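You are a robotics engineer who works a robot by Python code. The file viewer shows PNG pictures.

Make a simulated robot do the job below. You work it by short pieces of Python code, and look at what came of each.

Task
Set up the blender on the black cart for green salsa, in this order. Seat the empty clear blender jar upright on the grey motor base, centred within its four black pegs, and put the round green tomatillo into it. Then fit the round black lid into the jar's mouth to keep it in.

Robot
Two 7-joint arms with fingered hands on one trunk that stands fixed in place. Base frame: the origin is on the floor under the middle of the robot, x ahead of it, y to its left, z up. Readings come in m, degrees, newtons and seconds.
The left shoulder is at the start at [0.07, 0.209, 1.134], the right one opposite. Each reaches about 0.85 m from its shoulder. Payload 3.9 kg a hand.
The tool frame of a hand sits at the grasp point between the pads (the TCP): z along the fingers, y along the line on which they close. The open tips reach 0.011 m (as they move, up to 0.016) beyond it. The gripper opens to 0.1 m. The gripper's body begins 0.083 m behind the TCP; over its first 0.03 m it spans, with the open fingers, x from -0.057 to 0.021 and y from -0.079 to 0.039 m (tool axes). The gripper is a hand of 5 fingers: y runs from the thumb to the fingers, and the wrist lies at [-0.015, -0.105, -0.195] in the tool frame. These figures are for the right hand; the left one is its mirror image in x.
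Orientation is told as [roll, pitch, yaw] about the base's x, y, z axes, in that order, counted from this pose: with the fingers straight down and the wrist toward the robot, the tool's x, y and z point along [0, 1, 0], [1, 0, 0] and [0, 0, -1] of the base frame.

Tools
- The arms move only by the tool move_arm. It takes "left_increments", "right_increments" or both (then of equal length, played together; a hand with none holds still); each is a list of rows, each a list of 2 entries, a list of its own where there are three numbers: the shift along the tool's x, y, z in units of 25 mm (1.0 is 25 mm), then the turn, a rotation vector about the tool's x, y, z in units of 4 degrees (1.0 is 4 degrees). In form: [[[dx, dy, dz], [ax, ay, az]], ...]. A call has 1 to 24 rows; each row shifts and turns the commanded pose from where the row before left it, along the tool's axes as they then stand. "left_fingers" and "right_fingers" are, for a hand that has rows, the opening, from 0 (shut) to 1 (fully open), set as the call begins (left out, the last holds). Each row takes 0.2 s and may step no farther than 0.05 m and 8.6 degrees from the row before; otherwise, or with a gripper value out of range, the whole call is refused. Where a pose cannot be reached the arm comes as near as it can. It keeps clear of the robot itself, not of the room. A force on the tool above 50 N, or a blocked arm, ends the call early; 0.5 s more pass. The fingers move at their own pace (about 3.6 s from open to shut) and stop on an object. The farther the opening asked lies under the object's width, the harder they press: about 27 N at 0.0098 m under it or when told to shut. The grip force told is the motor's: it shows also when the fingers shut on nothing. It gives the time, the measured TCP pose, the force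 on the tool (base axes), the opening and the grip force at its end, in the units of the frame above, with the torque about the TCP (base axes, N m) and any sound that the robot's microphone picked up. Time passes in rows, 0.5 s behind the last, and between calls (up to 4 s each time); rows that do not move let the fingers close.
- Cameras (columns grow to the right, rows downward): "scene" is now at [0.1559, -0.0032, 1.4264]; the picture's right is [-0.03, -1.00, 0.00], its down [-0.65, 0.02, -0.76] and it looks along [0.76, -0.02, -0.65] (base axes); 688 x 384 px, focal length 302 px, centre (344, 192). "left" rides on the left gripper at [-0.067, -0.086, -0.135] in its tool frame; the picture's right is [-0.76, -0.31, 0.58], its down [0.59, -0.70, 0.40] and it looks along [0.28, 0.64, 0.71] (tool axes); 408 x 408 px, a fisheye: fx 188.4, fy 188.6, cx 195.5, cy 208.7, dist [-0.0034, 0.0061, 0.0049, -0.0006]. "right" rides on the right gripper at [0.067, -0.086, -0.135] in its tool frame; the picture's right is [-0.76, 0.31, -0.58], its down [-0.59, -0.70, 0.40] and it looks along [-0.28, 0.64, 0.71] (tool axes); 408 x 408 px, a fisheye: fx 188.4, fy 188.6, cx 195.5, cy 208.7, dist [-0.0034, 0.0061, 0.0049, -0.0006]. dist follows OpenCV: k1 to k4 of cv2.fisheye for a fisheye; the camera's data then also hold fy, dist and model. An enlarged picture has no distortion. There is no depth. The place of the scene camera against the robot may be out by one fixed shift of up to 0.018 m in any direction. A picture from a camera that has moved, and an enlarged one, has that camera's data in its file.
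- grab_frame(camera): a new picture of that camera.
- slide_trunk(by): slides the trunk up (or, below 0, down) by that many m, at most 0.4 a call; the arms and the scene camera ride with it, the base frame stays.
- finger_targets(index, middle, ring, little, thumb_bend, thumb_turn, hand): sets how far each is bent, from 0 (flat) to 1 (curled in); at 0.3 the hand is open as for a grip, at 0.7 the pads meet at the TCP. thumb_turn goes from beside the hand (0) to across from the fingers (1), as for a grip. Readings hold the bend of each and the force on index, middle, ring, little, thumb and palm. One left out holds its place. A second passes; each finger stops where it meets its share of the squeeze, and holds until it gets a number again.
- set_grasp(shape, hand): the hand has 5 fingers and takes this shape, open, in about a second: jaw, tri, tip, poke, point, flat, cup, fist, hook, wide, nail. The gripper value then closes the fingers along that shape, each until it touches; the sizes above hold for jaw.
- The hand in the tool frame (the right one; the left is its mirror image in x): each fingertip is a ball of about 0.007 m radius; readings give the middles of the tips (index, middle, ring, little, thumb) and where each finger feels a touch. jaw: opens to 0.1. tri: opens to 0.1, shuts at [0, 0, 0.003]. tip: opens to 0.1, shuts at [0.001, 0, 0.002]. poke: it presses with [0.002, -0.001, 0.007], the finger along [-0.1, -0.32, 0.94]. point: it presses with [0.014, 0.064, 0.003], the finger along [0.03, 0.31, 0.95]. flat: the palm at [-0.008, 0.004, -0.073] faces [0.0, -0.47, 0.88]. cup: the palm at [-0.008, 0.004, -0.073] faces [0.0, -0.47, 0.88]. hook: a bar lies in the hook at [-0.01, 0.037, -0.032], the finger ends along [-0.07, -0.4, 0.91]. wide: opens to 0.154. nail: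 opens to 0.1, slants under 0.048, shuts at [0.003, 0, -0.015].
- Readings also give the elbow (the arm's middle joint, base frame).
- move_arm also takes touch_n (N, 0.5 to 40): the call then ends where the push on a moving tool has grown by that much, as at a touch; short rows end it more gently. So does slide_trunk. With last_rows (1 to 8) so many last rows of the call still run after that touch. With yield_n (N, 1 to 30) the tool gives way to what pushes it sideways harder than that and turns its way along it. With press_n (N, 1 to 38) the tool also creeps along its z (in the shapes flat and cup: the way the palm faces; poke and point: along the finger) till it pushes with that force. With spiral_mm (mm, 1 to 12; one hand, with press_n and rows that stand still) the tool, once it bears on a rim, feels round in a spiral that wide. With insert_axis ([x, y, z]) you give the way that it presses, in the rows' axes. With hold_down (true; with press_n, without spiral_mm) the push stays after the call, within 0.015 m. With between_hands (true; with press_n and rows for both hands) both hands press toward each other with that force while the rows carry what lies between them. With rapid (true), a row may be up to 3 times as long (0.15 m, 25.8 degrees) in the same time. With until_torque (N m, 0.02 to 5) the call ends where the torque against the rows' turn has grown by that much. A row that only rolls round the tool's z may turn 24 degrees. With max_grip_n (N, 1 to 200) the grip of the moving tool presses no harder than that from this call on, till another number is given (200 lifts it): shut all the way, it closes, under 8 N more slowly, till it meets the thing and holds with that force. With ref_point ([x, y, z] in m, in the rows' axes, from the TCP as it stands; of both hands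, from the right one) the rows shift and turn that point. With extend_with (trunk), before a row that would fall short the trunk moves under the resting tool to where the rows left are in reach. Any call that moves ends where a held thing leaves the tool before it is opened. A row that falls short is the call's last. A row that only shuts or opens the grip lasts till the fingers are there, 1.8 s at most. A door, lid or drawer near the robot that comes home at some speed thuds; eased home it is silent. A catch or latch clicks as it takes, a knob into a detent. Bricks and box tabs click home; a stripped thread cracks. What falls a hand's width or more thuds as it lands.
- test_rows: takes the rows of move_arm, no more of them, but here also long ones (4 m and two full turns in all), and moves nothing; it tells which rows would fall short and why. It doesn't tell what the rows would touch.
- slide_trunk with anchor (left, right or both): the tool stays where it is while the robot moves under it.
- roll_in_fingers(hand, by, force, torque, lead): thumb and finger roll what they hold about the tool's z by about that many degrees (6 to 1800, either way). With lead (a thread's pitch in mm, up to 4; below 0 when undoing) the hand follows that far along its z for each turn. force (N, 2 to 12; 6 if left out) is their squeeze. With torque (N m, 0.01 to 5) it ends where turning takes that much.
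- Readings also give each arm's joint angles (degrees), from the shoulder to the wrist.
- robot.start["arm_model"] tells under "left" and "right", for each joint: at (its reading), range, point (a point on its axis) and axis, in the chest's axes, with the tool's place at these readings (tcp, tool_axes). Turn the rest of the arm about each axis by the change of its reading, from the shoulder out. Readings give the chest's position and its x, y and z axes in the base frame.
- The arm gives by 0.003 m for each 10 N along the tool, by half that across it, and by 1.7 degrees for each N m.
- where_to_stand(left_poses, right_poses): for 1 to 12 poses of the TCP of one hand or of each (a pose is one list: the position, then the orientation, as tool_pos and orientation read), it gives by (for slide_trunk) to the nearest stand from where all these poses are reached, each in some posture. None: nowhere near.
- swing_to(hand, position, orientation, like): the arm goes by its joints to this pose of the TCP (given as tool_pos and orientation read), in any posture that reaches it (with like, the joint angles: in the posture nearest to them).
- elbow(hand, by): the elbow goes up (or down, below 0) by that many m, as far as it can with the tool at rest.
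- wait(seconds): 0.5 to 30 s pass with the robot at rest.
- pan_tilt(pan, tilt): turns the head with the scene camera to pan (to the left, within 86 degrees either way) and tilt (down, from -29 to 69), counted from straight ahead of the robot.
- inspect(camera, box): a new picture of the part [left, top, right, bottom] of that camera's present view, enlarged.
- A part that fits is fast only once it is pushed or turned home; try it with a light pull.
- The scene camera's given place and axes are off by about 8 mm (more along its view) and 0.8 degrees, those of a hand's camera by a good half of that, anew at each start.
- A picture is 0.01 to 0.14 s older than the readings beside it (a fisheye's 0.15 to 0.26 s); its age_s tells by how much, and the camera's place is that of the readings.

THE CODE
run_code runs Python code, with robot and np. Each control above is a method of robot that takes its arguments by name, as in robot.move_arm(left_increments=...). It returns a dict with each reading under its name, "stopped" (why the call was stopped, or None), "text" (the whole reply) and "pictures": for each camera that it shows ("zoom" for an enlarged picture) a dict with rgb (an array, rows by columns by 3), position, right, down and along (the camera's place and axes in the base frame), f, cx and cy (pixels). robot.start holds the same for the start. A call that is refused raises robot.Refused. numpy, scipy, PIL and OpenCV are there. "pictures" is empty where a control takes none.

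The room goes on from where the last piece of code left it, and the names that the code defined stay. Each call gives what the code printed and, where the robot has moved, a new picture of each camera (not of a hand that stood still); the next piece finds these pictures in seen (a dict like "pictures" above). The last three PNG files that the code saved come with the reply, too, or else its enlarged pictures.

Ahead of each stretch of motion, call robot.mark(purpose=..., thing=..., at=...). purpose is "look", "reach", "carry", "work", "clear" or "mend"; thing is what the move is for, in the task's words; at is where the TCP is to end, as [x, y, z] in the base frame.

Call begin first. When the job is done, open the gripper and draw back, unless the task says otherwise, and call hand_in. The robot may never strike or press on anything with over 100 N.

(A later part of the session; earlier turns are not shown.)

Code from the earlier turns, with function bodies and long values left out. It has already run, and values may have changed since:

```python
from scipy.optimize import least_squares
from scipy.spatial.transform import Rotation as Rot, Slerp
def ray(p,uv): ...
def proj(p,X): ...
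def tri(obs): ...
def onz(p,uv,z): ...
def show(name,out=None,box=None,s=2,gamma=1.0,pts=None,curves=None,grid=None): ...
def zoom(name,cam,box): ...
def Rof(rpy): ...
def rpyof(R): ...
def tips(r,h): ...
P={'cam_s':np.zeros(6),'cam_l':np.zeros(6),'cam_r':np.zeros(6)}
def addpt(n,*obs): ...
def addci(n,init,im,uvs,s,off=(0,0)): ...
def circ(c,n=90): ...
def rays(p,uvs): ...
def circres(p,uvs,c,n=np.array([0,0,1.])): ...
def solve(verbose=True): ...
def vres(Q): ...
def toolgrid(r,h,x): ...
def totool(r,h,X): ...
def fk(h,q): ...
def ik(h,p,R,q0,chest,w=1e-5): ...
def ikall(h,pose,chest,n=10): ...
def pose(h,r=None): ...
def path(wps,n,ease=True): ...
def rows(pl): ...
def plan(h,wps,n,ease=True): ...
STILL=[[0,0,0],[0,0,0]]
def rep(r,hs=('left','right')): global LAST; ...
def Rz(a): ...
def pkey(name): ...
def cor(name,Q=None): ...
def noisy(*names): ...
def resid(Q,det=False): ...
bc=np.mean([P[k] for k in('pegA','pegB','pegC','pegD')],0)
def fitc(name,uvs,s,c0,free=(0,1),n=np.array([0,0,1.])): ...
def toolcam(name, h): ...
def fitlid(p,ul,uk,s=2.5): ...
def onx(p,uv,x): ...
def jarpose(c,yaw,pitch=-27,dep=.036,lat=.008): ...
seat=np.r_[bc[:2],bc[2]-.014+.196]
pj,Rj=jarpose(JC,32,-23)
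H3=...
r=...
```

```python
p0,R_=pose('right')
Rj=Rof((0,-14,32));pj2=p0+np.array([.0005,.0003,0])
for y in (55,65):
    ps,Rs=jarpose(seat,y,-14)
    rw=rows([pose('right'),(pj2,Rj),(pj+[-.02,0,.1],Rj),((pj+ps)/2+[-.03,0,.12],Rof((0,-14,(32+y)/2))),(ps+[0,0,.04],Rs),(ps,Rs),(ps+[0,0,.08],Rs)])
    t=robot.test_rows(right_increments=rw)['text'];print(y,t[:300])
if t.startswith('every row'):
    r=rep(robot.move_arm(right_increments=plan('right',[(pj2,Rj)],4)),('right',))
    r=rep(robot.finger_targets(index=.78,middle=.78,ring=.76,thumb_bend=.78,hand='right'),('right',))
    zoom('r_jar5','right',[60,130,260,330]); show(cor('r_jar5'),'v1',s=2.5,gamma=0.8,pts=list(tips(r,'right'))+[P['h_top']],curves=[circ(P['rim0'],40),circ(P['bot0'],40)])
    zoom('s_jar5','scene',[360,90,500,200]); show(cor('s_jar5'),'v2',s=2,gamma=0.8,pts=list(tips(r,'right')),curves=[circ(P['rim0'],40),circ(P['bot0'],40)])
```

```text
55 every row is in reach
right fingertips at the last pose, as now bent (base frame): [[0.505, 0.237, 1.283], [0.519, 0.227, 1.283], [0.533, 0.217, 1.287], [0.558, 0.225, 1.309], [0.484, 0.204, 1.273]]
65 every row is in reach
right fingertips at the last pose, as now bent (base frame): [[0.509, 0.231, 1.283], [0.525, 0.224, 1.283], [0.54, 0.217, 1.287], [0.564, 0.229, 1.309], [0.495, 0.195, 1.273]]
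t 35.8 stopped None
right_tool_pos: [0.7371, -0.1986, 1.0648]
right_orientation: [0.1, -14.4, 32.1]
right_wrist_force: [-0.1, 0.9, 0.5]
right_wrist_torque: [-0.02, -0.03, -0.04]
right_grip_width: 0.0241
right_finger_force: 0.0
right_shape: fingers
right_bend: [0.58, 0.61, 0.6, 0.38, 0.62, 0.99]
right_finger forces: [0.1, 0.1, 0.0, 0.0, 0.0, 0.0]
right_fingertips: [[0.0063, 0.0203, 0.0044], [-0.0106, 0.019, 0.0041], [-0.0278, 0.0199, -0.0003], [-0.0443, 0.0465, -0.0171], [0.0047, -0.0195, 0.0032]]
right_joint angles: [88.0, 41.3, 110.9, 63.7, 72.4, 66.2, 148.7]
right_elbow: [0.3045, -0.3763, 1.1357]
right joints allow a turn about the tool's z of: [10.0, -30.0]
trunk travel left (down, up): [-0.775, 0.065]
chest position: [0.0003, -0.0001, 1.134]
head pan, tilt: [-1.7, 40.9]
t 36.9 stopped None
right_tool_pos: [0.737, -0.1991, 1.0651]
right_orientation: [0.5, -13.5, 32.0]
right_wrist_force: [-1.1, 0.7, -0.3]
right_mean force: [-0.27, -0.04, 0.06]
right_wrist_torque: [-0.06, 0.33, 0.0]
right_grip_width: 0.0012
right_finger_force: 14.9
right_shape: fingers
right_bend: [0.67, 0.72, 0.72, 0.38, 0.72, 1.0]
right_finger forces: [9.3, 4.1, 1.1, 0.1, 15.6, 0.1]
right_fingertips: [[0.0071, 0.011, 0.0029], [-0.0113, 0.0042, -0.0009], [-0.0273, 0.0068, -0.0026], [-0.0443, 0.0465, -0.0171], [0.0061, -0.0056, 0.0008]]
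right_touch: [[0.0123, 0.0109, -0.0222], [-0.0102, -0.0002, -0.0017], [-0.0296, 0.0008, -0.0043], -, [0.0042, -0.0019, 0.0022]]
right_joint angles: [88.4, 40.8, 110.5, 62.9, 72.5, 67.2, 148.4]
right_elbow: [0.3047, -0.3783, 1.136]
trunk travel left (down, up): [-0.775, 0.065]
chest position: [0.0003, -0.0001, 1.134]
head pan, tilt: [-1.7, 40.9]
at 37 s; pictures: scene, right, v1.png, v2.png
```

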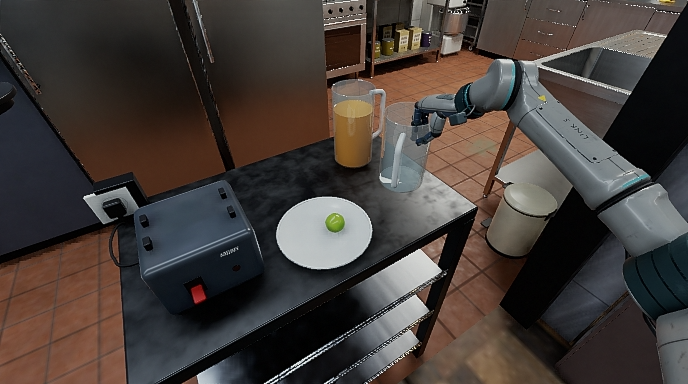

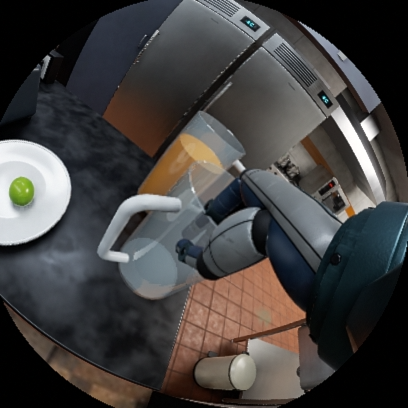

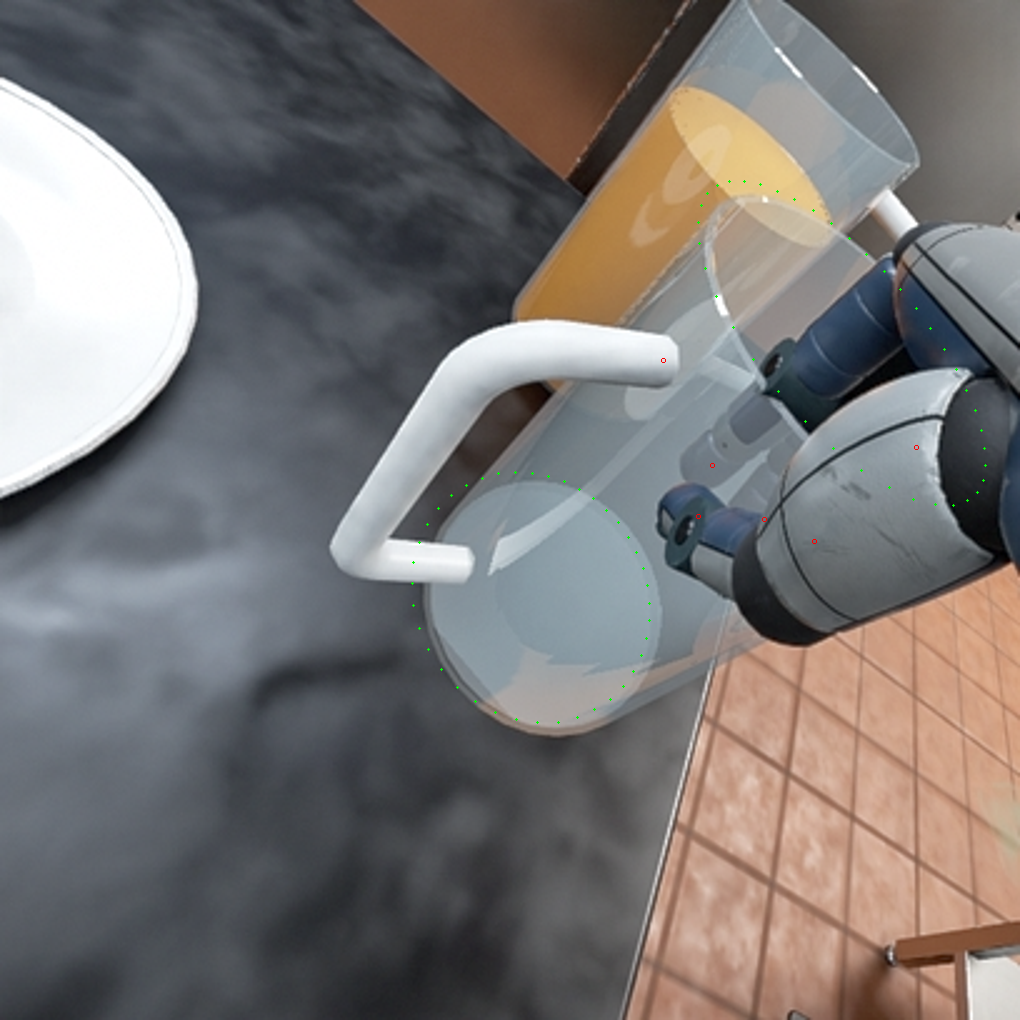

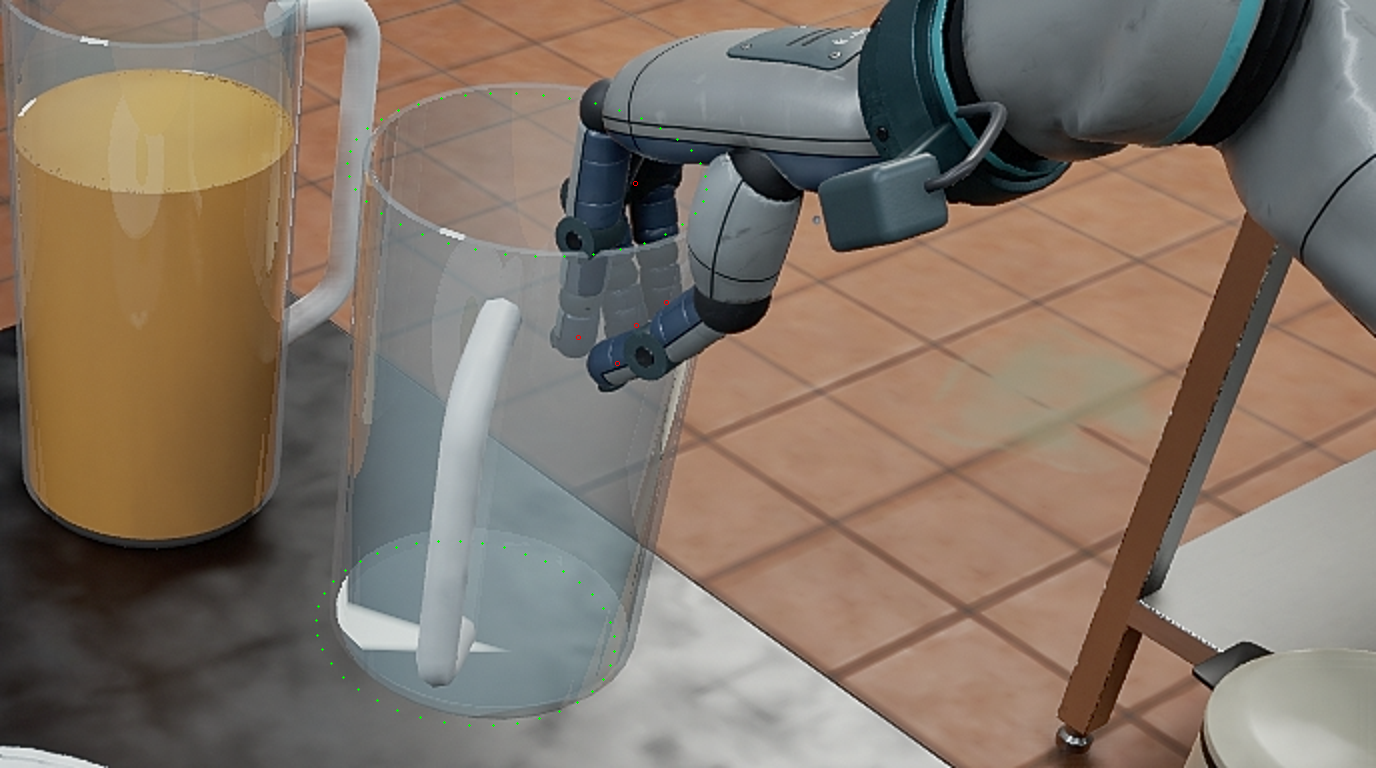

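```python
ps,Rs=jarpose(seat,62,-14)
robot.mark(purpose='carry',thing='empty clear blender jar',at=ps.tolist())
p0,R_=pose('right')
r=rep(robot.move_arm(right_increments=plan('right',[(p0+[-.003,0,.025],R_)],5)+[STILL]*2,max_grip_n=20),('right',))
H6=r
zoom('r_jar6','right',[60,130,260,330]); show(cor('r_jar6'),'v1',s=2.5,gamma=0.8)
zoom('s_jar6','scene',[360,80,500,190]); show(cor('s_jar6'),'v2',s=2,gamma=0.8)
```

```text
t 39.1 stopped None
right_tool_pos: [0.7339, -0.1984, 1.0898]
right_orientation: [0.0, -14.0, 32.0]
right_wrist_force: [0.2, 0.3, -4.7]
right_mean force: [0.04, -0.04, -4.7]
right_wrist_torque: [-0.07, 0.24, -0.02]
right_grip_width: 0.0018
right_finger_force: 13.6
right_shape: fingers
right_bend: [0.67, 0.73, 0.74, 0.38, 0.73, 1.0]
right_finger forces: [8.4, 3.1, 1.7, 0.1, 13.9, 0.0]
right_fingertips: [[0.0057, 0.0119, 0.0037], [-0.0112, 0.0043, -0.0003], [-0.0275, 0.0027, -0.0055], [-0.0443, 0.0465, -0.0171], [0.0061, -0.0056, 0.0008]]
right_touch: [[0.0119, 0.0134, -0.0195], [-0.0088, -0.0011, -0.0019], [-0.0287, -0.0029, -0.0071], -, [0.0043, 0.0003, 0.0023]]
right_joint angles: [91.0, 41.0, 110.3, 63.2, 72.0, 69.3, 148.6]
right_elbow: [0.3042, -0.3787, 1.1477]
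right joints allow a turn about the tool's z of: [10.0, -30.0]
trunk travel left (down, up): [-0.775, 0.065]
chest position: [0.0008, 0.0013, 1.134]
head pan, tilt: [-1.7, 40.9]
at 39 s; pictures: scene, right, v1.png, v2.png
```

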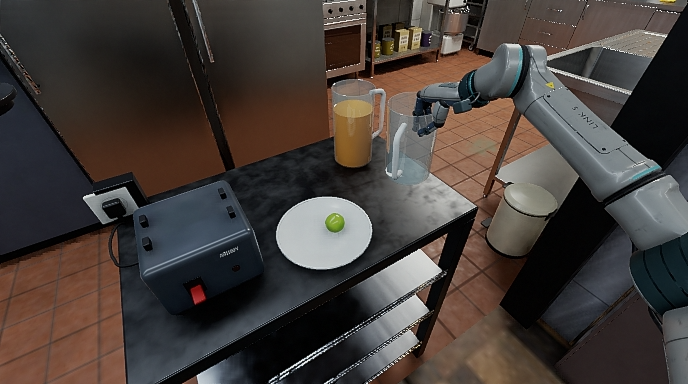

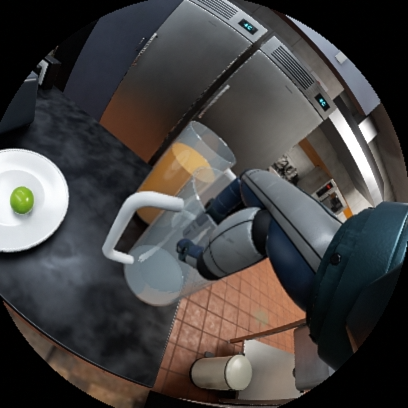

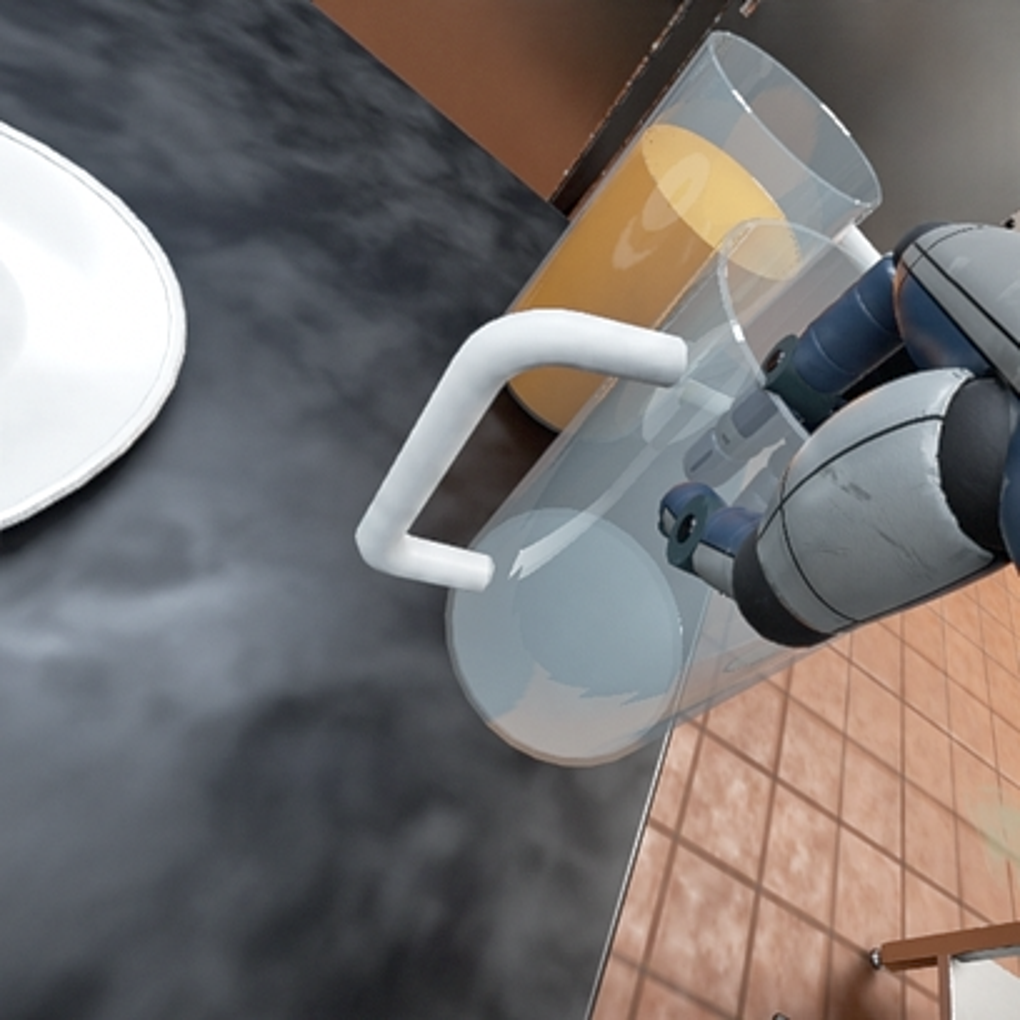

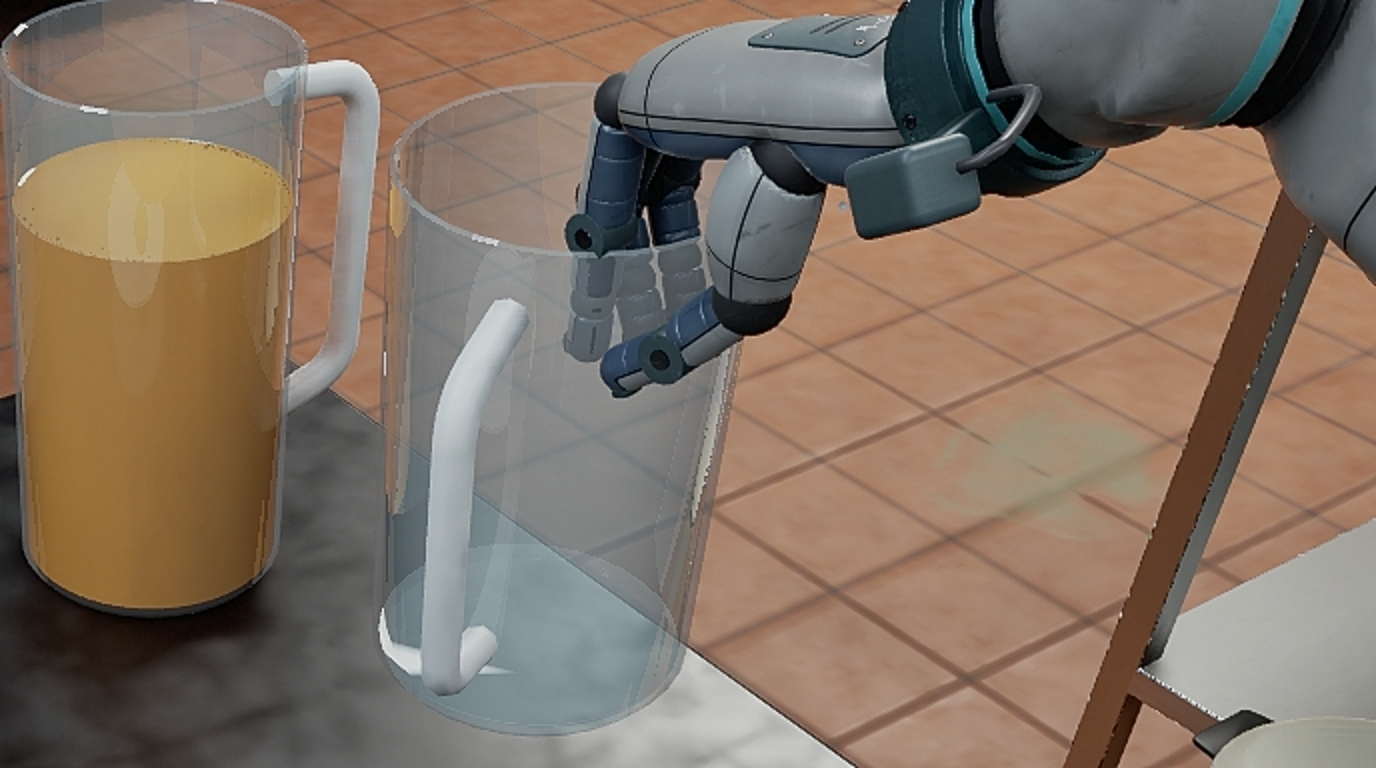

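```python
JH=P['rim0'][2]-P['bot0'][2];RR=P['rim0'][3];RB=P['bot0'][3]
def fitjar(obs,c0):
    def f(x):
        n=np.array([x[3],x[4],1]);n/=np.linalg.norm(n);o=[]
        for nm,k,uv,s in obs:
            c=np.r_[x[:3]+JH*n,RR] if k=='rim' else np.r_[x[:3],RB]
            o.append(circres(cor(nm),np.array(uv,float)/s,c,n))
        return 1e3*np.concatenate(o)
    r=least_squares(f,np.r_[c0,0,0],loss='soft_l1',f_scale=2);n=np.array([r.x[3],r.x[4],1]);return r.x[:3],n/np.linalg.norm(n),np.abs(r.fun).max().round(1)
b,n,e=fitjar([('s_jar6','rim',[(394,172),(410,130),(470,96),(550,84),(430,218),(485,240),(560,253),(660,247)],2),
('s_jar6','bot',[(385,662),(410,695),(480,727),(550,736),(610,725),(660,700),(680,672)],2),
('r_jar6','rim',[(722,270),(730,236),(760,221),(810,231),(736,330),(755,372),(800,428)],2.5),
('r_jar6','bot',[(445,620),(460,690),(505,744),(575,767),(630,755),(540,508),(620,530)],2.5)],[.79,-.18,.93])
print(b,n,e)
def align(n,t=np.array([0,0,1.])):
    a=np.cross(n,t);s=np.linalg.norm(a);return Rot.from_rotvec(a/max(s,1e-12)*np.arctan2(s,n@t)).as_matrix()
p0,R_=pose('right');bt=R_.T@(b-p0);print(bt)
Rlev=align(n)@R_;print(rpyof(Rlev))
BT=np.r_[bc[:2],bc[2]-.014]
def jw(bpos,dy): 
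    R=Rz(dy)@Rlev;return np.array(bpos)-R@bt,R
W=[jw([.745,-.175,1.0],2),jw([.645,-.03,1.085],14),jw([.565,.17,1.09],30),jw(BT+[0,0,.035],36)]
for w in W:print(w[0],rpyof(w[1]))
pl=path([pose('right')]+W,24);rw=rows(pl)
print(robot.test_rows(right_increments=rw)['text'][:400])
B=np.array([p+R@bt for p,R in pl]);print(np.c_[B,np.linalg.norm(B[:,:2]-[.9,-.06],axis=1),np.linalg.norm(B[:,:2]-bc[:2],axis=1)])
```

```text
[ 0.7939 -0.1978  0.9323] [-0.032   0.0462  0.9984] 3.9
[-0.0313  0.0116  0.1652]
[  3.3146 -13.8258  31.2028]
[ 0.6904 -0.1849  1.1592] [  3.3146 -13.8258  33.2028]
[ 0.5936 -0.051   1.2442] [  3.3146 -13.8258  45.2028]
[0.5214 0.1357 1.2492] [  3.3146 -13.8258  61.2028]
[0.4985 0.222  1.2344] [  3.3146 -13.8258  67.2028]
every row is in reach
right fingertips at the last pose, as now bent (base frame): [[0.498, 0.235, 1.236], [0.511, 0.22, 1.237], [0.525, 0.213, 1.24], [0.557, 0.243, 1.261], [0.492, 0.219, 1.234]]
[[ 0.7939 -0.1978  0.9323  0.1739  0.525 ]
 [ 0.788  -0.1964  0.9415  0.1765  0.5209]
 [ 0.7801 -0.1937  0.9538  0.1796  0.5148]
 [ 0.7703 -0.1893  0.9684  0.1832  0.5064]
 [ 0.7588 -0.1832  0.9841  0.1874  0.4957]
 [ 0.7458 -0.1755  0.9991  0.1926  0.4831]
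 [ 0.7326 -0.1657  1.0142  0.198   0.4687]
 [ 0.718  -0.1502  1.0304  0.2032  0.4486]
 [ 0.7023 -0.1294  1.0468  0.2095  0.4232]
 [ 0.686  -0.1042  1.062   0.2185  0.3938]
 [ 0.6698 -0.0764  1.0745  0.2308  0.3619]
 [ 0.6543 -0.0478  1.0827  0.246   0.3296]
 [ 0.64   -0.0201  1.0855  0.263   0.2988]
 [ 0.6264  0.0087  1.0868  0.2821  0.267 ]
 [ 0.6134  0.0388  1.0879  0.3032  0.2343]
 [ 0.6012  0.0692  1.0888  0.3255  0.2016]
 [ 0.5899  0.0991  1.0894  0.3485  0.1697]
 [ 0.5796  0.1278  1.0898  0.3714  0.1392]
 [ 0.5702  0.1546  1.09    0.3935  0.1109]
 [ 0.5621  0.179   1.0898  0.4139  0.0852]
 [ 0.5551  0.2009  1.0875  0.4324  0.0622]
 [ 0.5493  0.2204  1.0841  0.449   0.0418]
 [ 0.5446  0.2371  1.0805  0.4632  0.0245]
 [ 0.5409  0.2507  1.0775  0.4748  0.0104]
 [ 0.5382  0.2607  1.0752  0.4835  0.    ]]
at 39 s; pictures: scene
```

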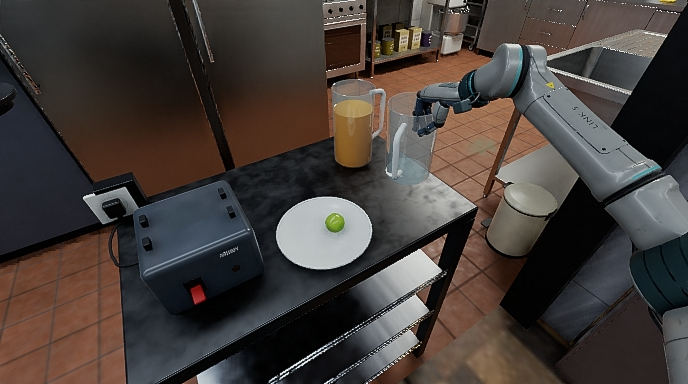

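```python
robot.mark(purpose='carry',thing='empty clear blender jar',at=jw(BT,36)[0].tolist())
r=rep(robot.move_arm(right_increments=rw))
H7=r
zoom('r_jar7','right',[80,150,250,340]); show(cor('r_jar7'),'v1',s=2.5,gamma=0.7,pts=[P[k] for k in('pegA','pegB','pegC','pegD')])
zoom('s_jar7','scene',[60,60,300,270]); show(cor('s_jar7'),'v2',box=(120,0,570,384),s=3,gamma=0.7,pts=[P[k] for k in('pegA','pegB','pegC','pegD')])
zoom('l_jar7','left',[270,90,400,262]); show(cor('l_jar7'),'v3',s=2.5,gamma=0.7,pts=[P[k] for k in('pegA','pegB','pegC','pegD')])
```

```text
t 44.5 stopped None
left_tool_pos: [0.5314, 0.4704, 1.2899]
left_orientation: [-2.1, -1.3, -4.8]
left_wrist_force: [-0.1, -0.9, -0.3]
left_wrist_torque: [-0.01, -0.01, -0.03]
left_grip_width: 0.0252
left_finger_force: 11.8
left_shape: tri
left_bend: [0.62, 0.59, 1.0, 1.0, 0.58, 1.0]
left_finger forces: [5.4, 7.2, 0.1, 0.0, 12.0, 0.0]
left_fingertips: [[-0.0091, 0.0181, 0.0042], [0.0089, 0.0202, 0.0042], [0.0232, -0.0201, -0.0547], [0.0323, -0.0172, -0.0619], [0.0002, -0.0229, 0.0041]]
left_touch: [[-0.0078, 0.014, 0.0044], [0.0093, 0.0154, 0.004], -, -, [0.0013, -0.0179, 0.0025]]
left_joint angles: [140.0, 61.5, 81.1, 57.7, -42.5, -116.2, 32.6]
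left_elbow: [0.1769, 0.4479, 1.256]
right_tool_pos: [0.4986, 0.2208, 1.236]
right_orientation: [3.4, -14.2, 67.0]
right_wrist_force: [1.1, 0.1, -3.6]
right_wrist_torque: [-0.16, 0.12, -0.01]
right_grip_width: 0.0019
right_finger_force: 13.3
right_shape: fingers
right_bend: [0.67, 0.73, 0.74, 0.38, 0.73, 1.0]
right_finger forces: [8.6, 2.8, 1.5, 0.0, 13.1, 0.0]
right_fingertips: [[0.0057, 0.0119, 0.0037], [-0.0112, 0.0043, -0.0003], [-0.0265, 0.0019, -0.0057], [-0.0443, 0.0465, -0.0171], [0.0061, -0.0056, 0.0008]]
right_touch: [[0.0122, 0.0127, -0.0194], [-0.0091, -0.0009, -0.0017], [-0.0277, -0.0032, -0.0075], -, [0.0044, -0.0001, 0.0022]]
right_joint angles: [107.9, 2.5, 113.5, 67.6, 75.6, 79.7, 162.2]
right_elbow: [0.3415, -0.1939, 1.2335]
right joints allow a turn about the tool's z of: [10.0, -40.0]
trunk travel left (down, up): [-0.775, 0.065]
chest position: [0.0005, -0.0002, 1.1323]
head pan, tilt: [-1.7, 40.9]
at 44 s; pictures: scene, right, v1.png, v2.png, v3.png
```

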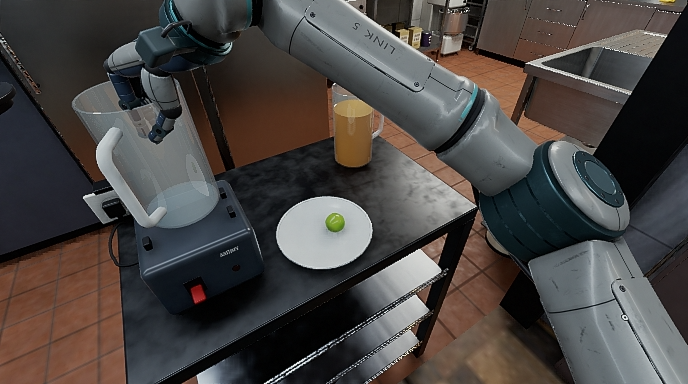

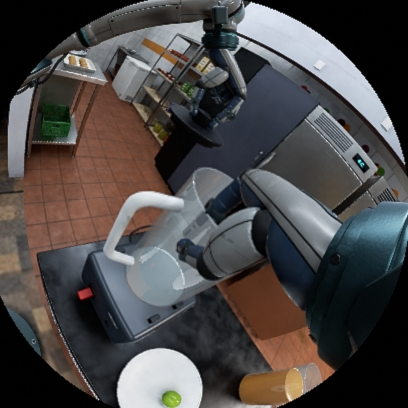

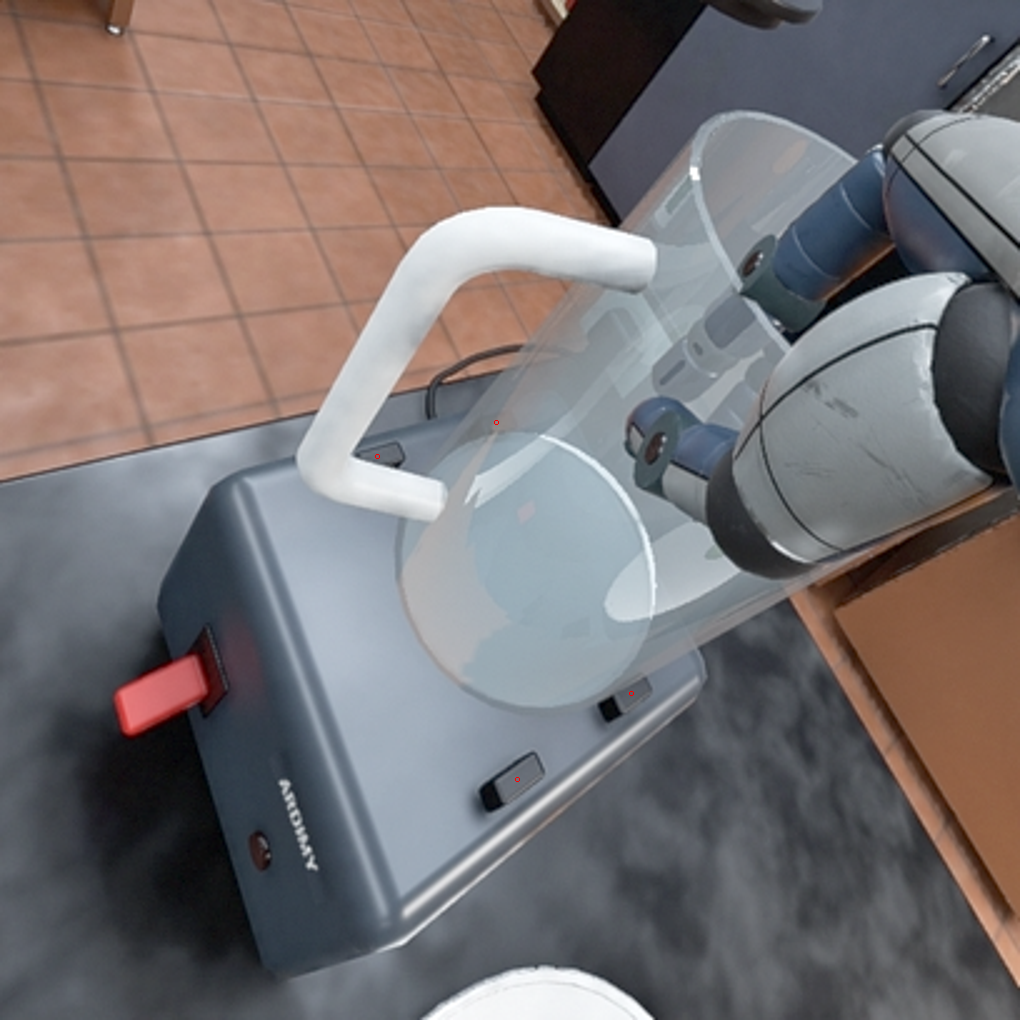

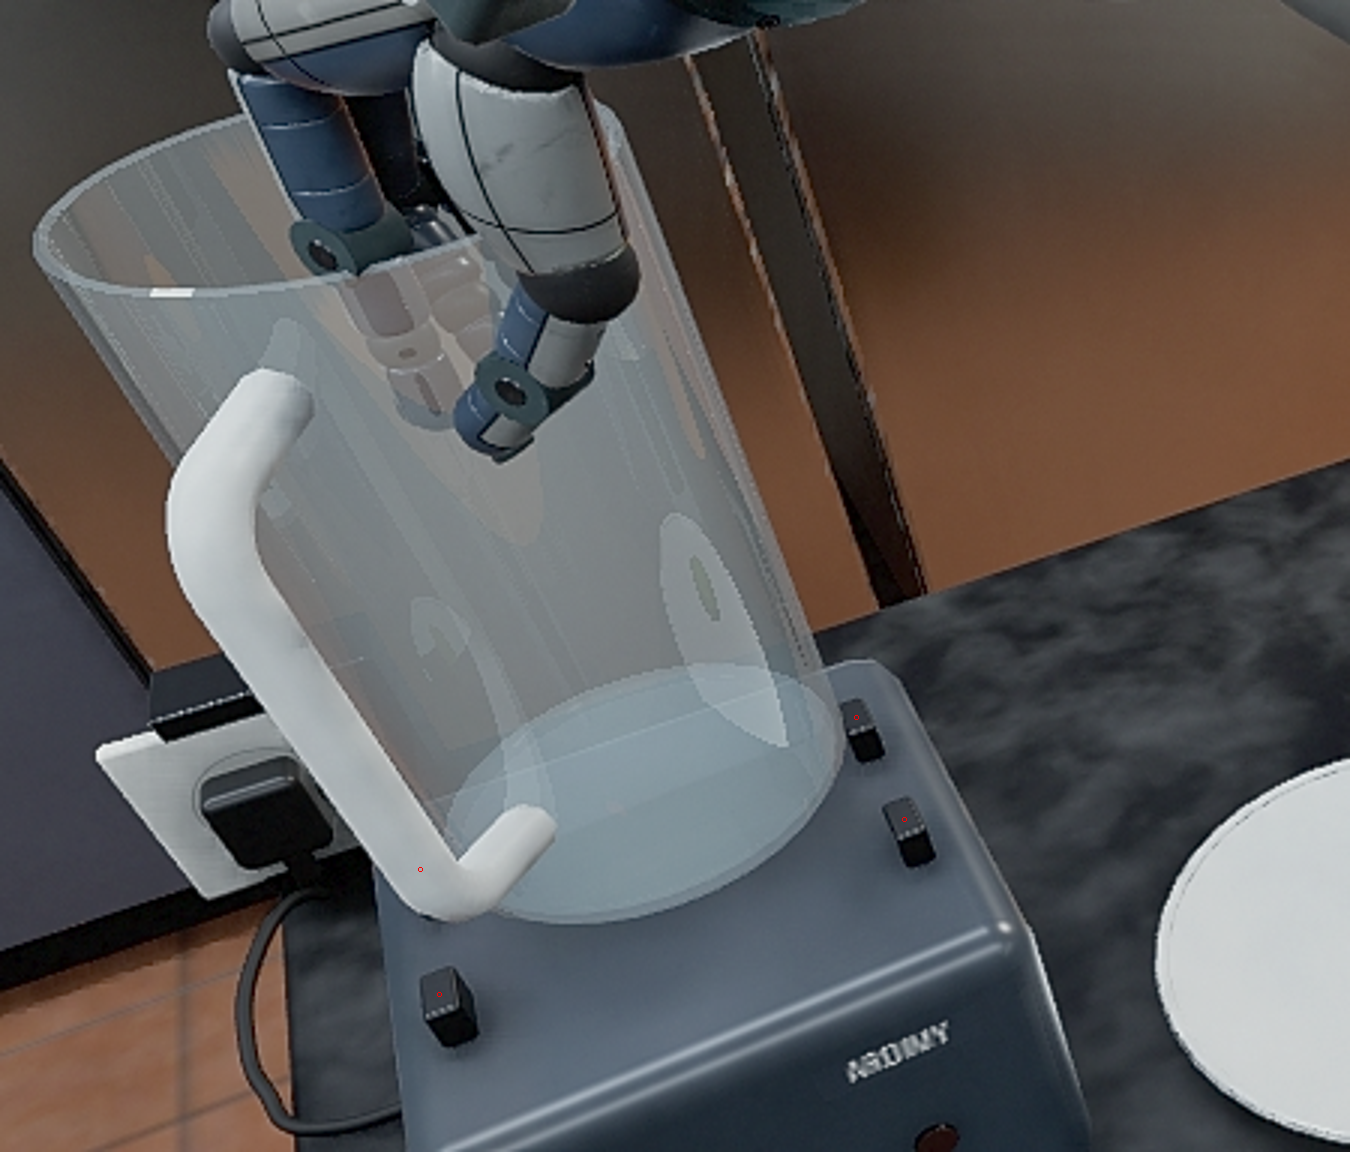

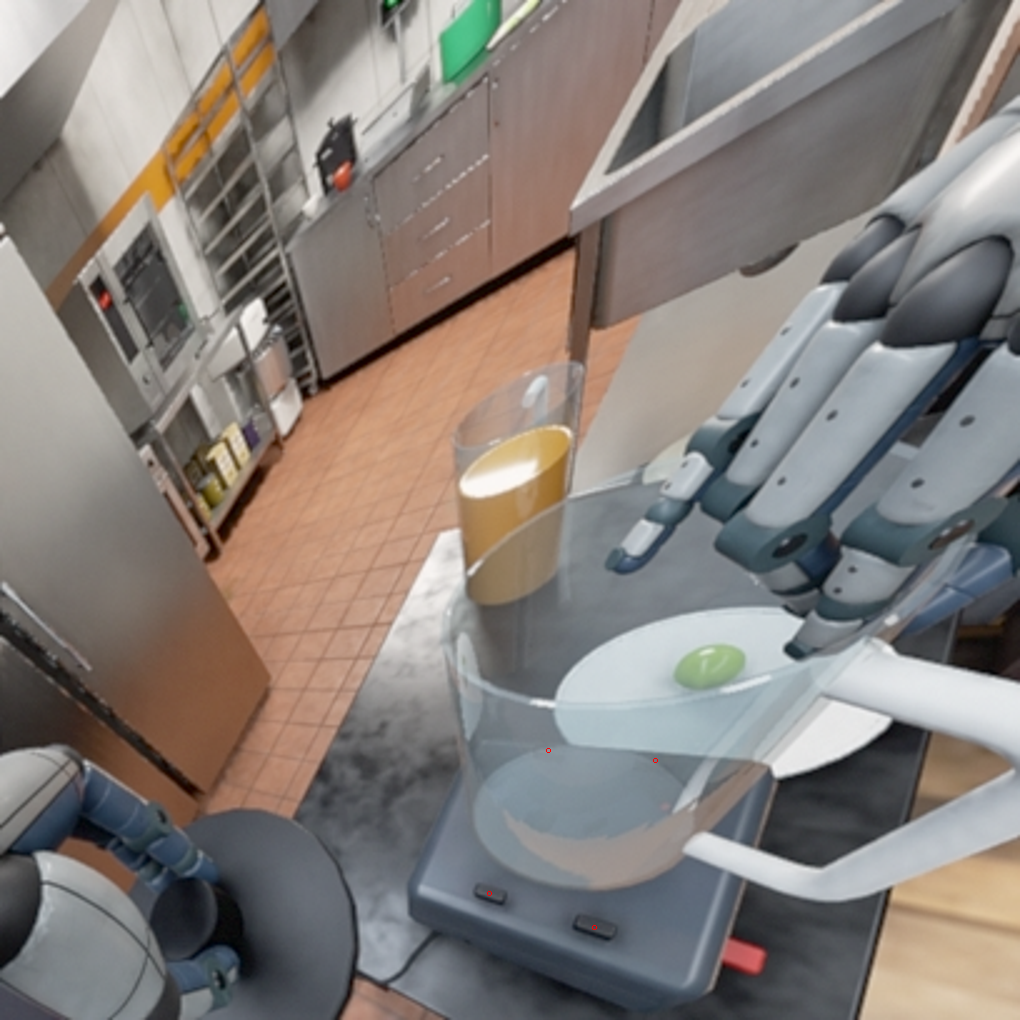

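```python
o=np.array([360,0])
obs7=[('s_jar7','rim',o+[(39,243),(75,192),(150,150),(230,120),(80,281),(172,293),(300,281),(440,247),(612,128)],3),
('s_jar7','bot',o+[(520,918),(590,924),(670,908),(750,872),(810,822),(843,760)],3),
('r_jar7','rim',[(694,172),(702,135),(740,114),(790,126),(840,155),(712,235),(740,287),(780,340)],2.5),
('r_jar7','bot',[(395,565),(410,622),(455,682),(535,713),(590,703),(405,505)],2.5),
('l_jar7','rim',[(447,640),(470,580),(540,518),(630,482),(480,686),(538,704),(650,703),(740,687),(810,665)],2.5),
('l_jar7','bot',[(490,858),(530,880),(590,890),(645,883),(680,862)],2.5)]
b,n,e=fitjar(obs7,BT+[0,0,.035]);print(b,n,e,BT)
for k in range(3): print(fitjar([x for i,x in enumerate(obs7) if i//2!=k],b))
print(onz(cor('r_jar7'),np.array((518,779))/2.5,bc[2])-P['pegB'],onz(cor('s_jar7'),np.array((903+360,816))/3,bc[2])-P['pegB'],onz(cor('s_jar7'),np.array((440+360,991))/3,bc[2])-P['pegD'])
zoom('r_lid7','right',[160,70,255,165]); show(cor('r_lid7'),'v1',s=2.5,gamma=0.45,pts=tips(H7,'left'))
```

```text
[0.5423 0.2606 1.0755] [-0.0044 -0.0019  1.    ] 6.1 [0.5382 0.2607 1.0402]
(array([0.5423, 0.2608, 1.0753]), array([-0.0038, -0.0027,  1.    ]), np.float64(6.1))
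(array([0.5406, 0.2598, 1.0763]), array([0.0036, 0.0037, 1.    ]), np.float64(4.7))
(array([0.5428, 0.2607, 1.0753]), array([-0.0064,  0.0012,  1.    ]), np.float64(3.2))
[0.0001 0.0001 0.    ] [0.0016 0.001  0.    ] [ 0.0013  0.0005 -0.    ]
at 44 s; pictures: v1.png
```

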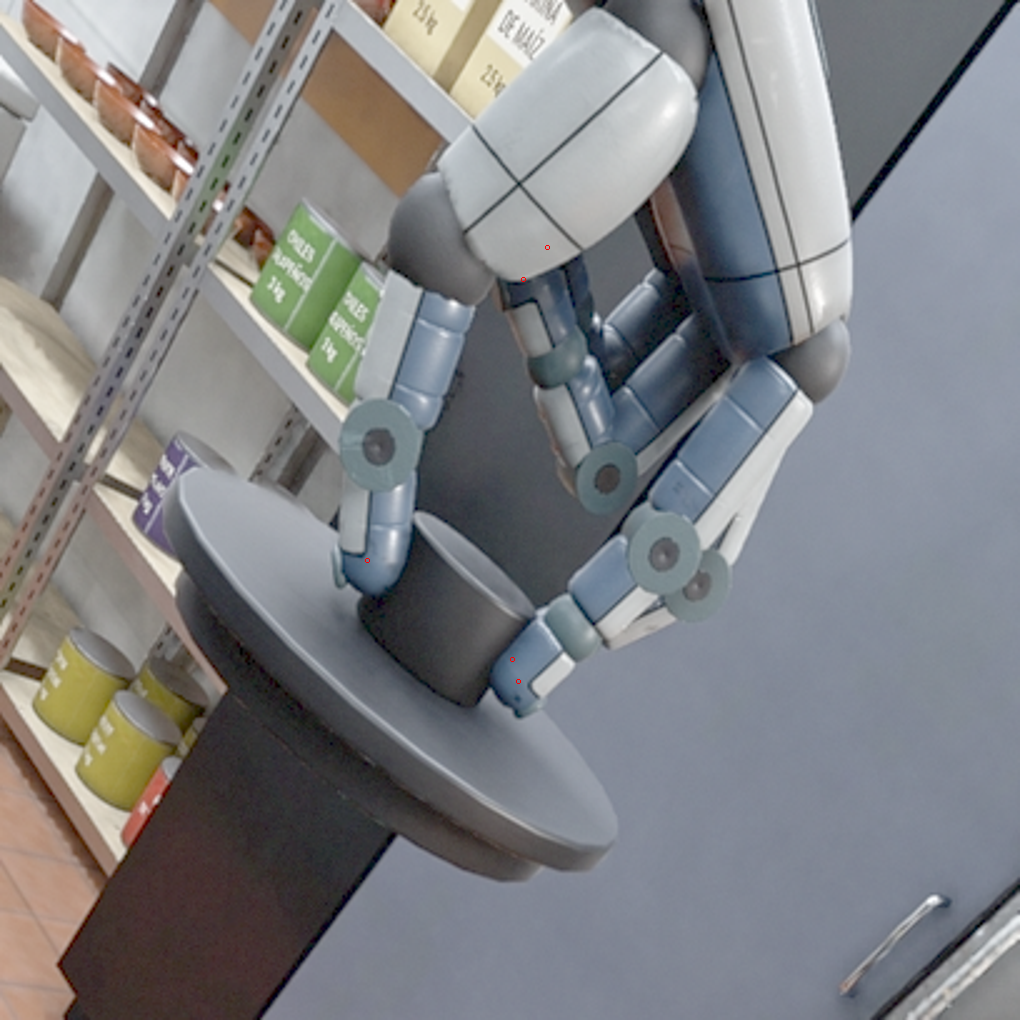

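```python
p0,R_=pose('right')
dxy=np.array([-.0035,0.0003,0])
r=rep(robot.move_arm(right_increments=plan('right',[(p0+dxy+[0,0,-.015],R_),(p0+dxy+[0,0,-.030],R_)],6,ease=False)+rows([(p0+[0,0,-.002*i],R_) for i in range(7)]),touch_n=3.5),('right',))
H8=r
zoom('r_jar8','right',[80,150,250,340]); show(cor('r_jar8'),'v1',s=2.5,gamma=0.7,pts=[P[k] for k in('pegA','pegB','pegC','pegD')],curves=[circ(np.r_[BT,RB],40),circ(np.r_[BT+[0,0,JH],RR],40)])
zoom('s_jar8','scene',[60,70,300,270]); show(cor('s_jar8'),'v2',box=(120,0,570,384),s=3,gamma=0.7,pts=[P[k] for k in('pegA','pegB','pegC','pegD')],curves=[circ(np.r_[BT,RB],40),circ(np.r_[BT+[0,0,JH],RR],40)])
```

```text
t 47.0 stopped stopped in row 10 (right hand): the force on the tool changed by as much as was asked; the commanded pose now lies on the row's line, as far along as the tool got
right_tool_pos: [0.4951, 0.2212, 1.2047]
right_orientation: [3.5, -14.2, 67.0]
right_wrist_force: [-0.3, -0.3, -4.2]
right_wrist_torque: [-0.15, 0.17, -0.06]
right_grip_width: 0.0018
right_finger_force: 13.3
right_shape: fingers
right_bend: [0.67, 0.73, 0.74, 0.38, 0.74, 1.0]
right_finger forces: [9.1, 3.1, 1.6, 0.1, 13.7, 0.0]
right_fingertips: [[0.0057, 0.0119, 0.0037], [-0.0112, 0.0043, -0.0003], [-0.0265, 0.0019, -0.0057], [-0.0443, 0.0465, -0.0171], [0.0061, -0.0056, 0.0008]]
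right_touch: [[0.0121, 0.0134, -0.0204], [-0.0087, -0.0007, -0.0027], [-0.0269, -0.0034, -0.0072], -, [0.0035, -0.0003, 0.002]]
right_joint angles: [104.1, 5.1, 112.4, 73.9, 73.9, 76.7, 165.7]
right_elbow: [0.3498, -0.2062, 1.2134]
right joints allow a turn about the tool's z of: [0.0, -50.0]
trunk travel left (down, up): [-0.775, 0.065]
chest position: [0.0003, -0.0002, 1.1322]
head pan, tilt: [-1.7, 40.9]
stopped in row 10 (right hand): the force on the tool changed by as much as was asked; the commanded pose now lies on the row's line, as far along as the tool got
at 47 s; pictures: scene, right, v1.png, v2.png
```

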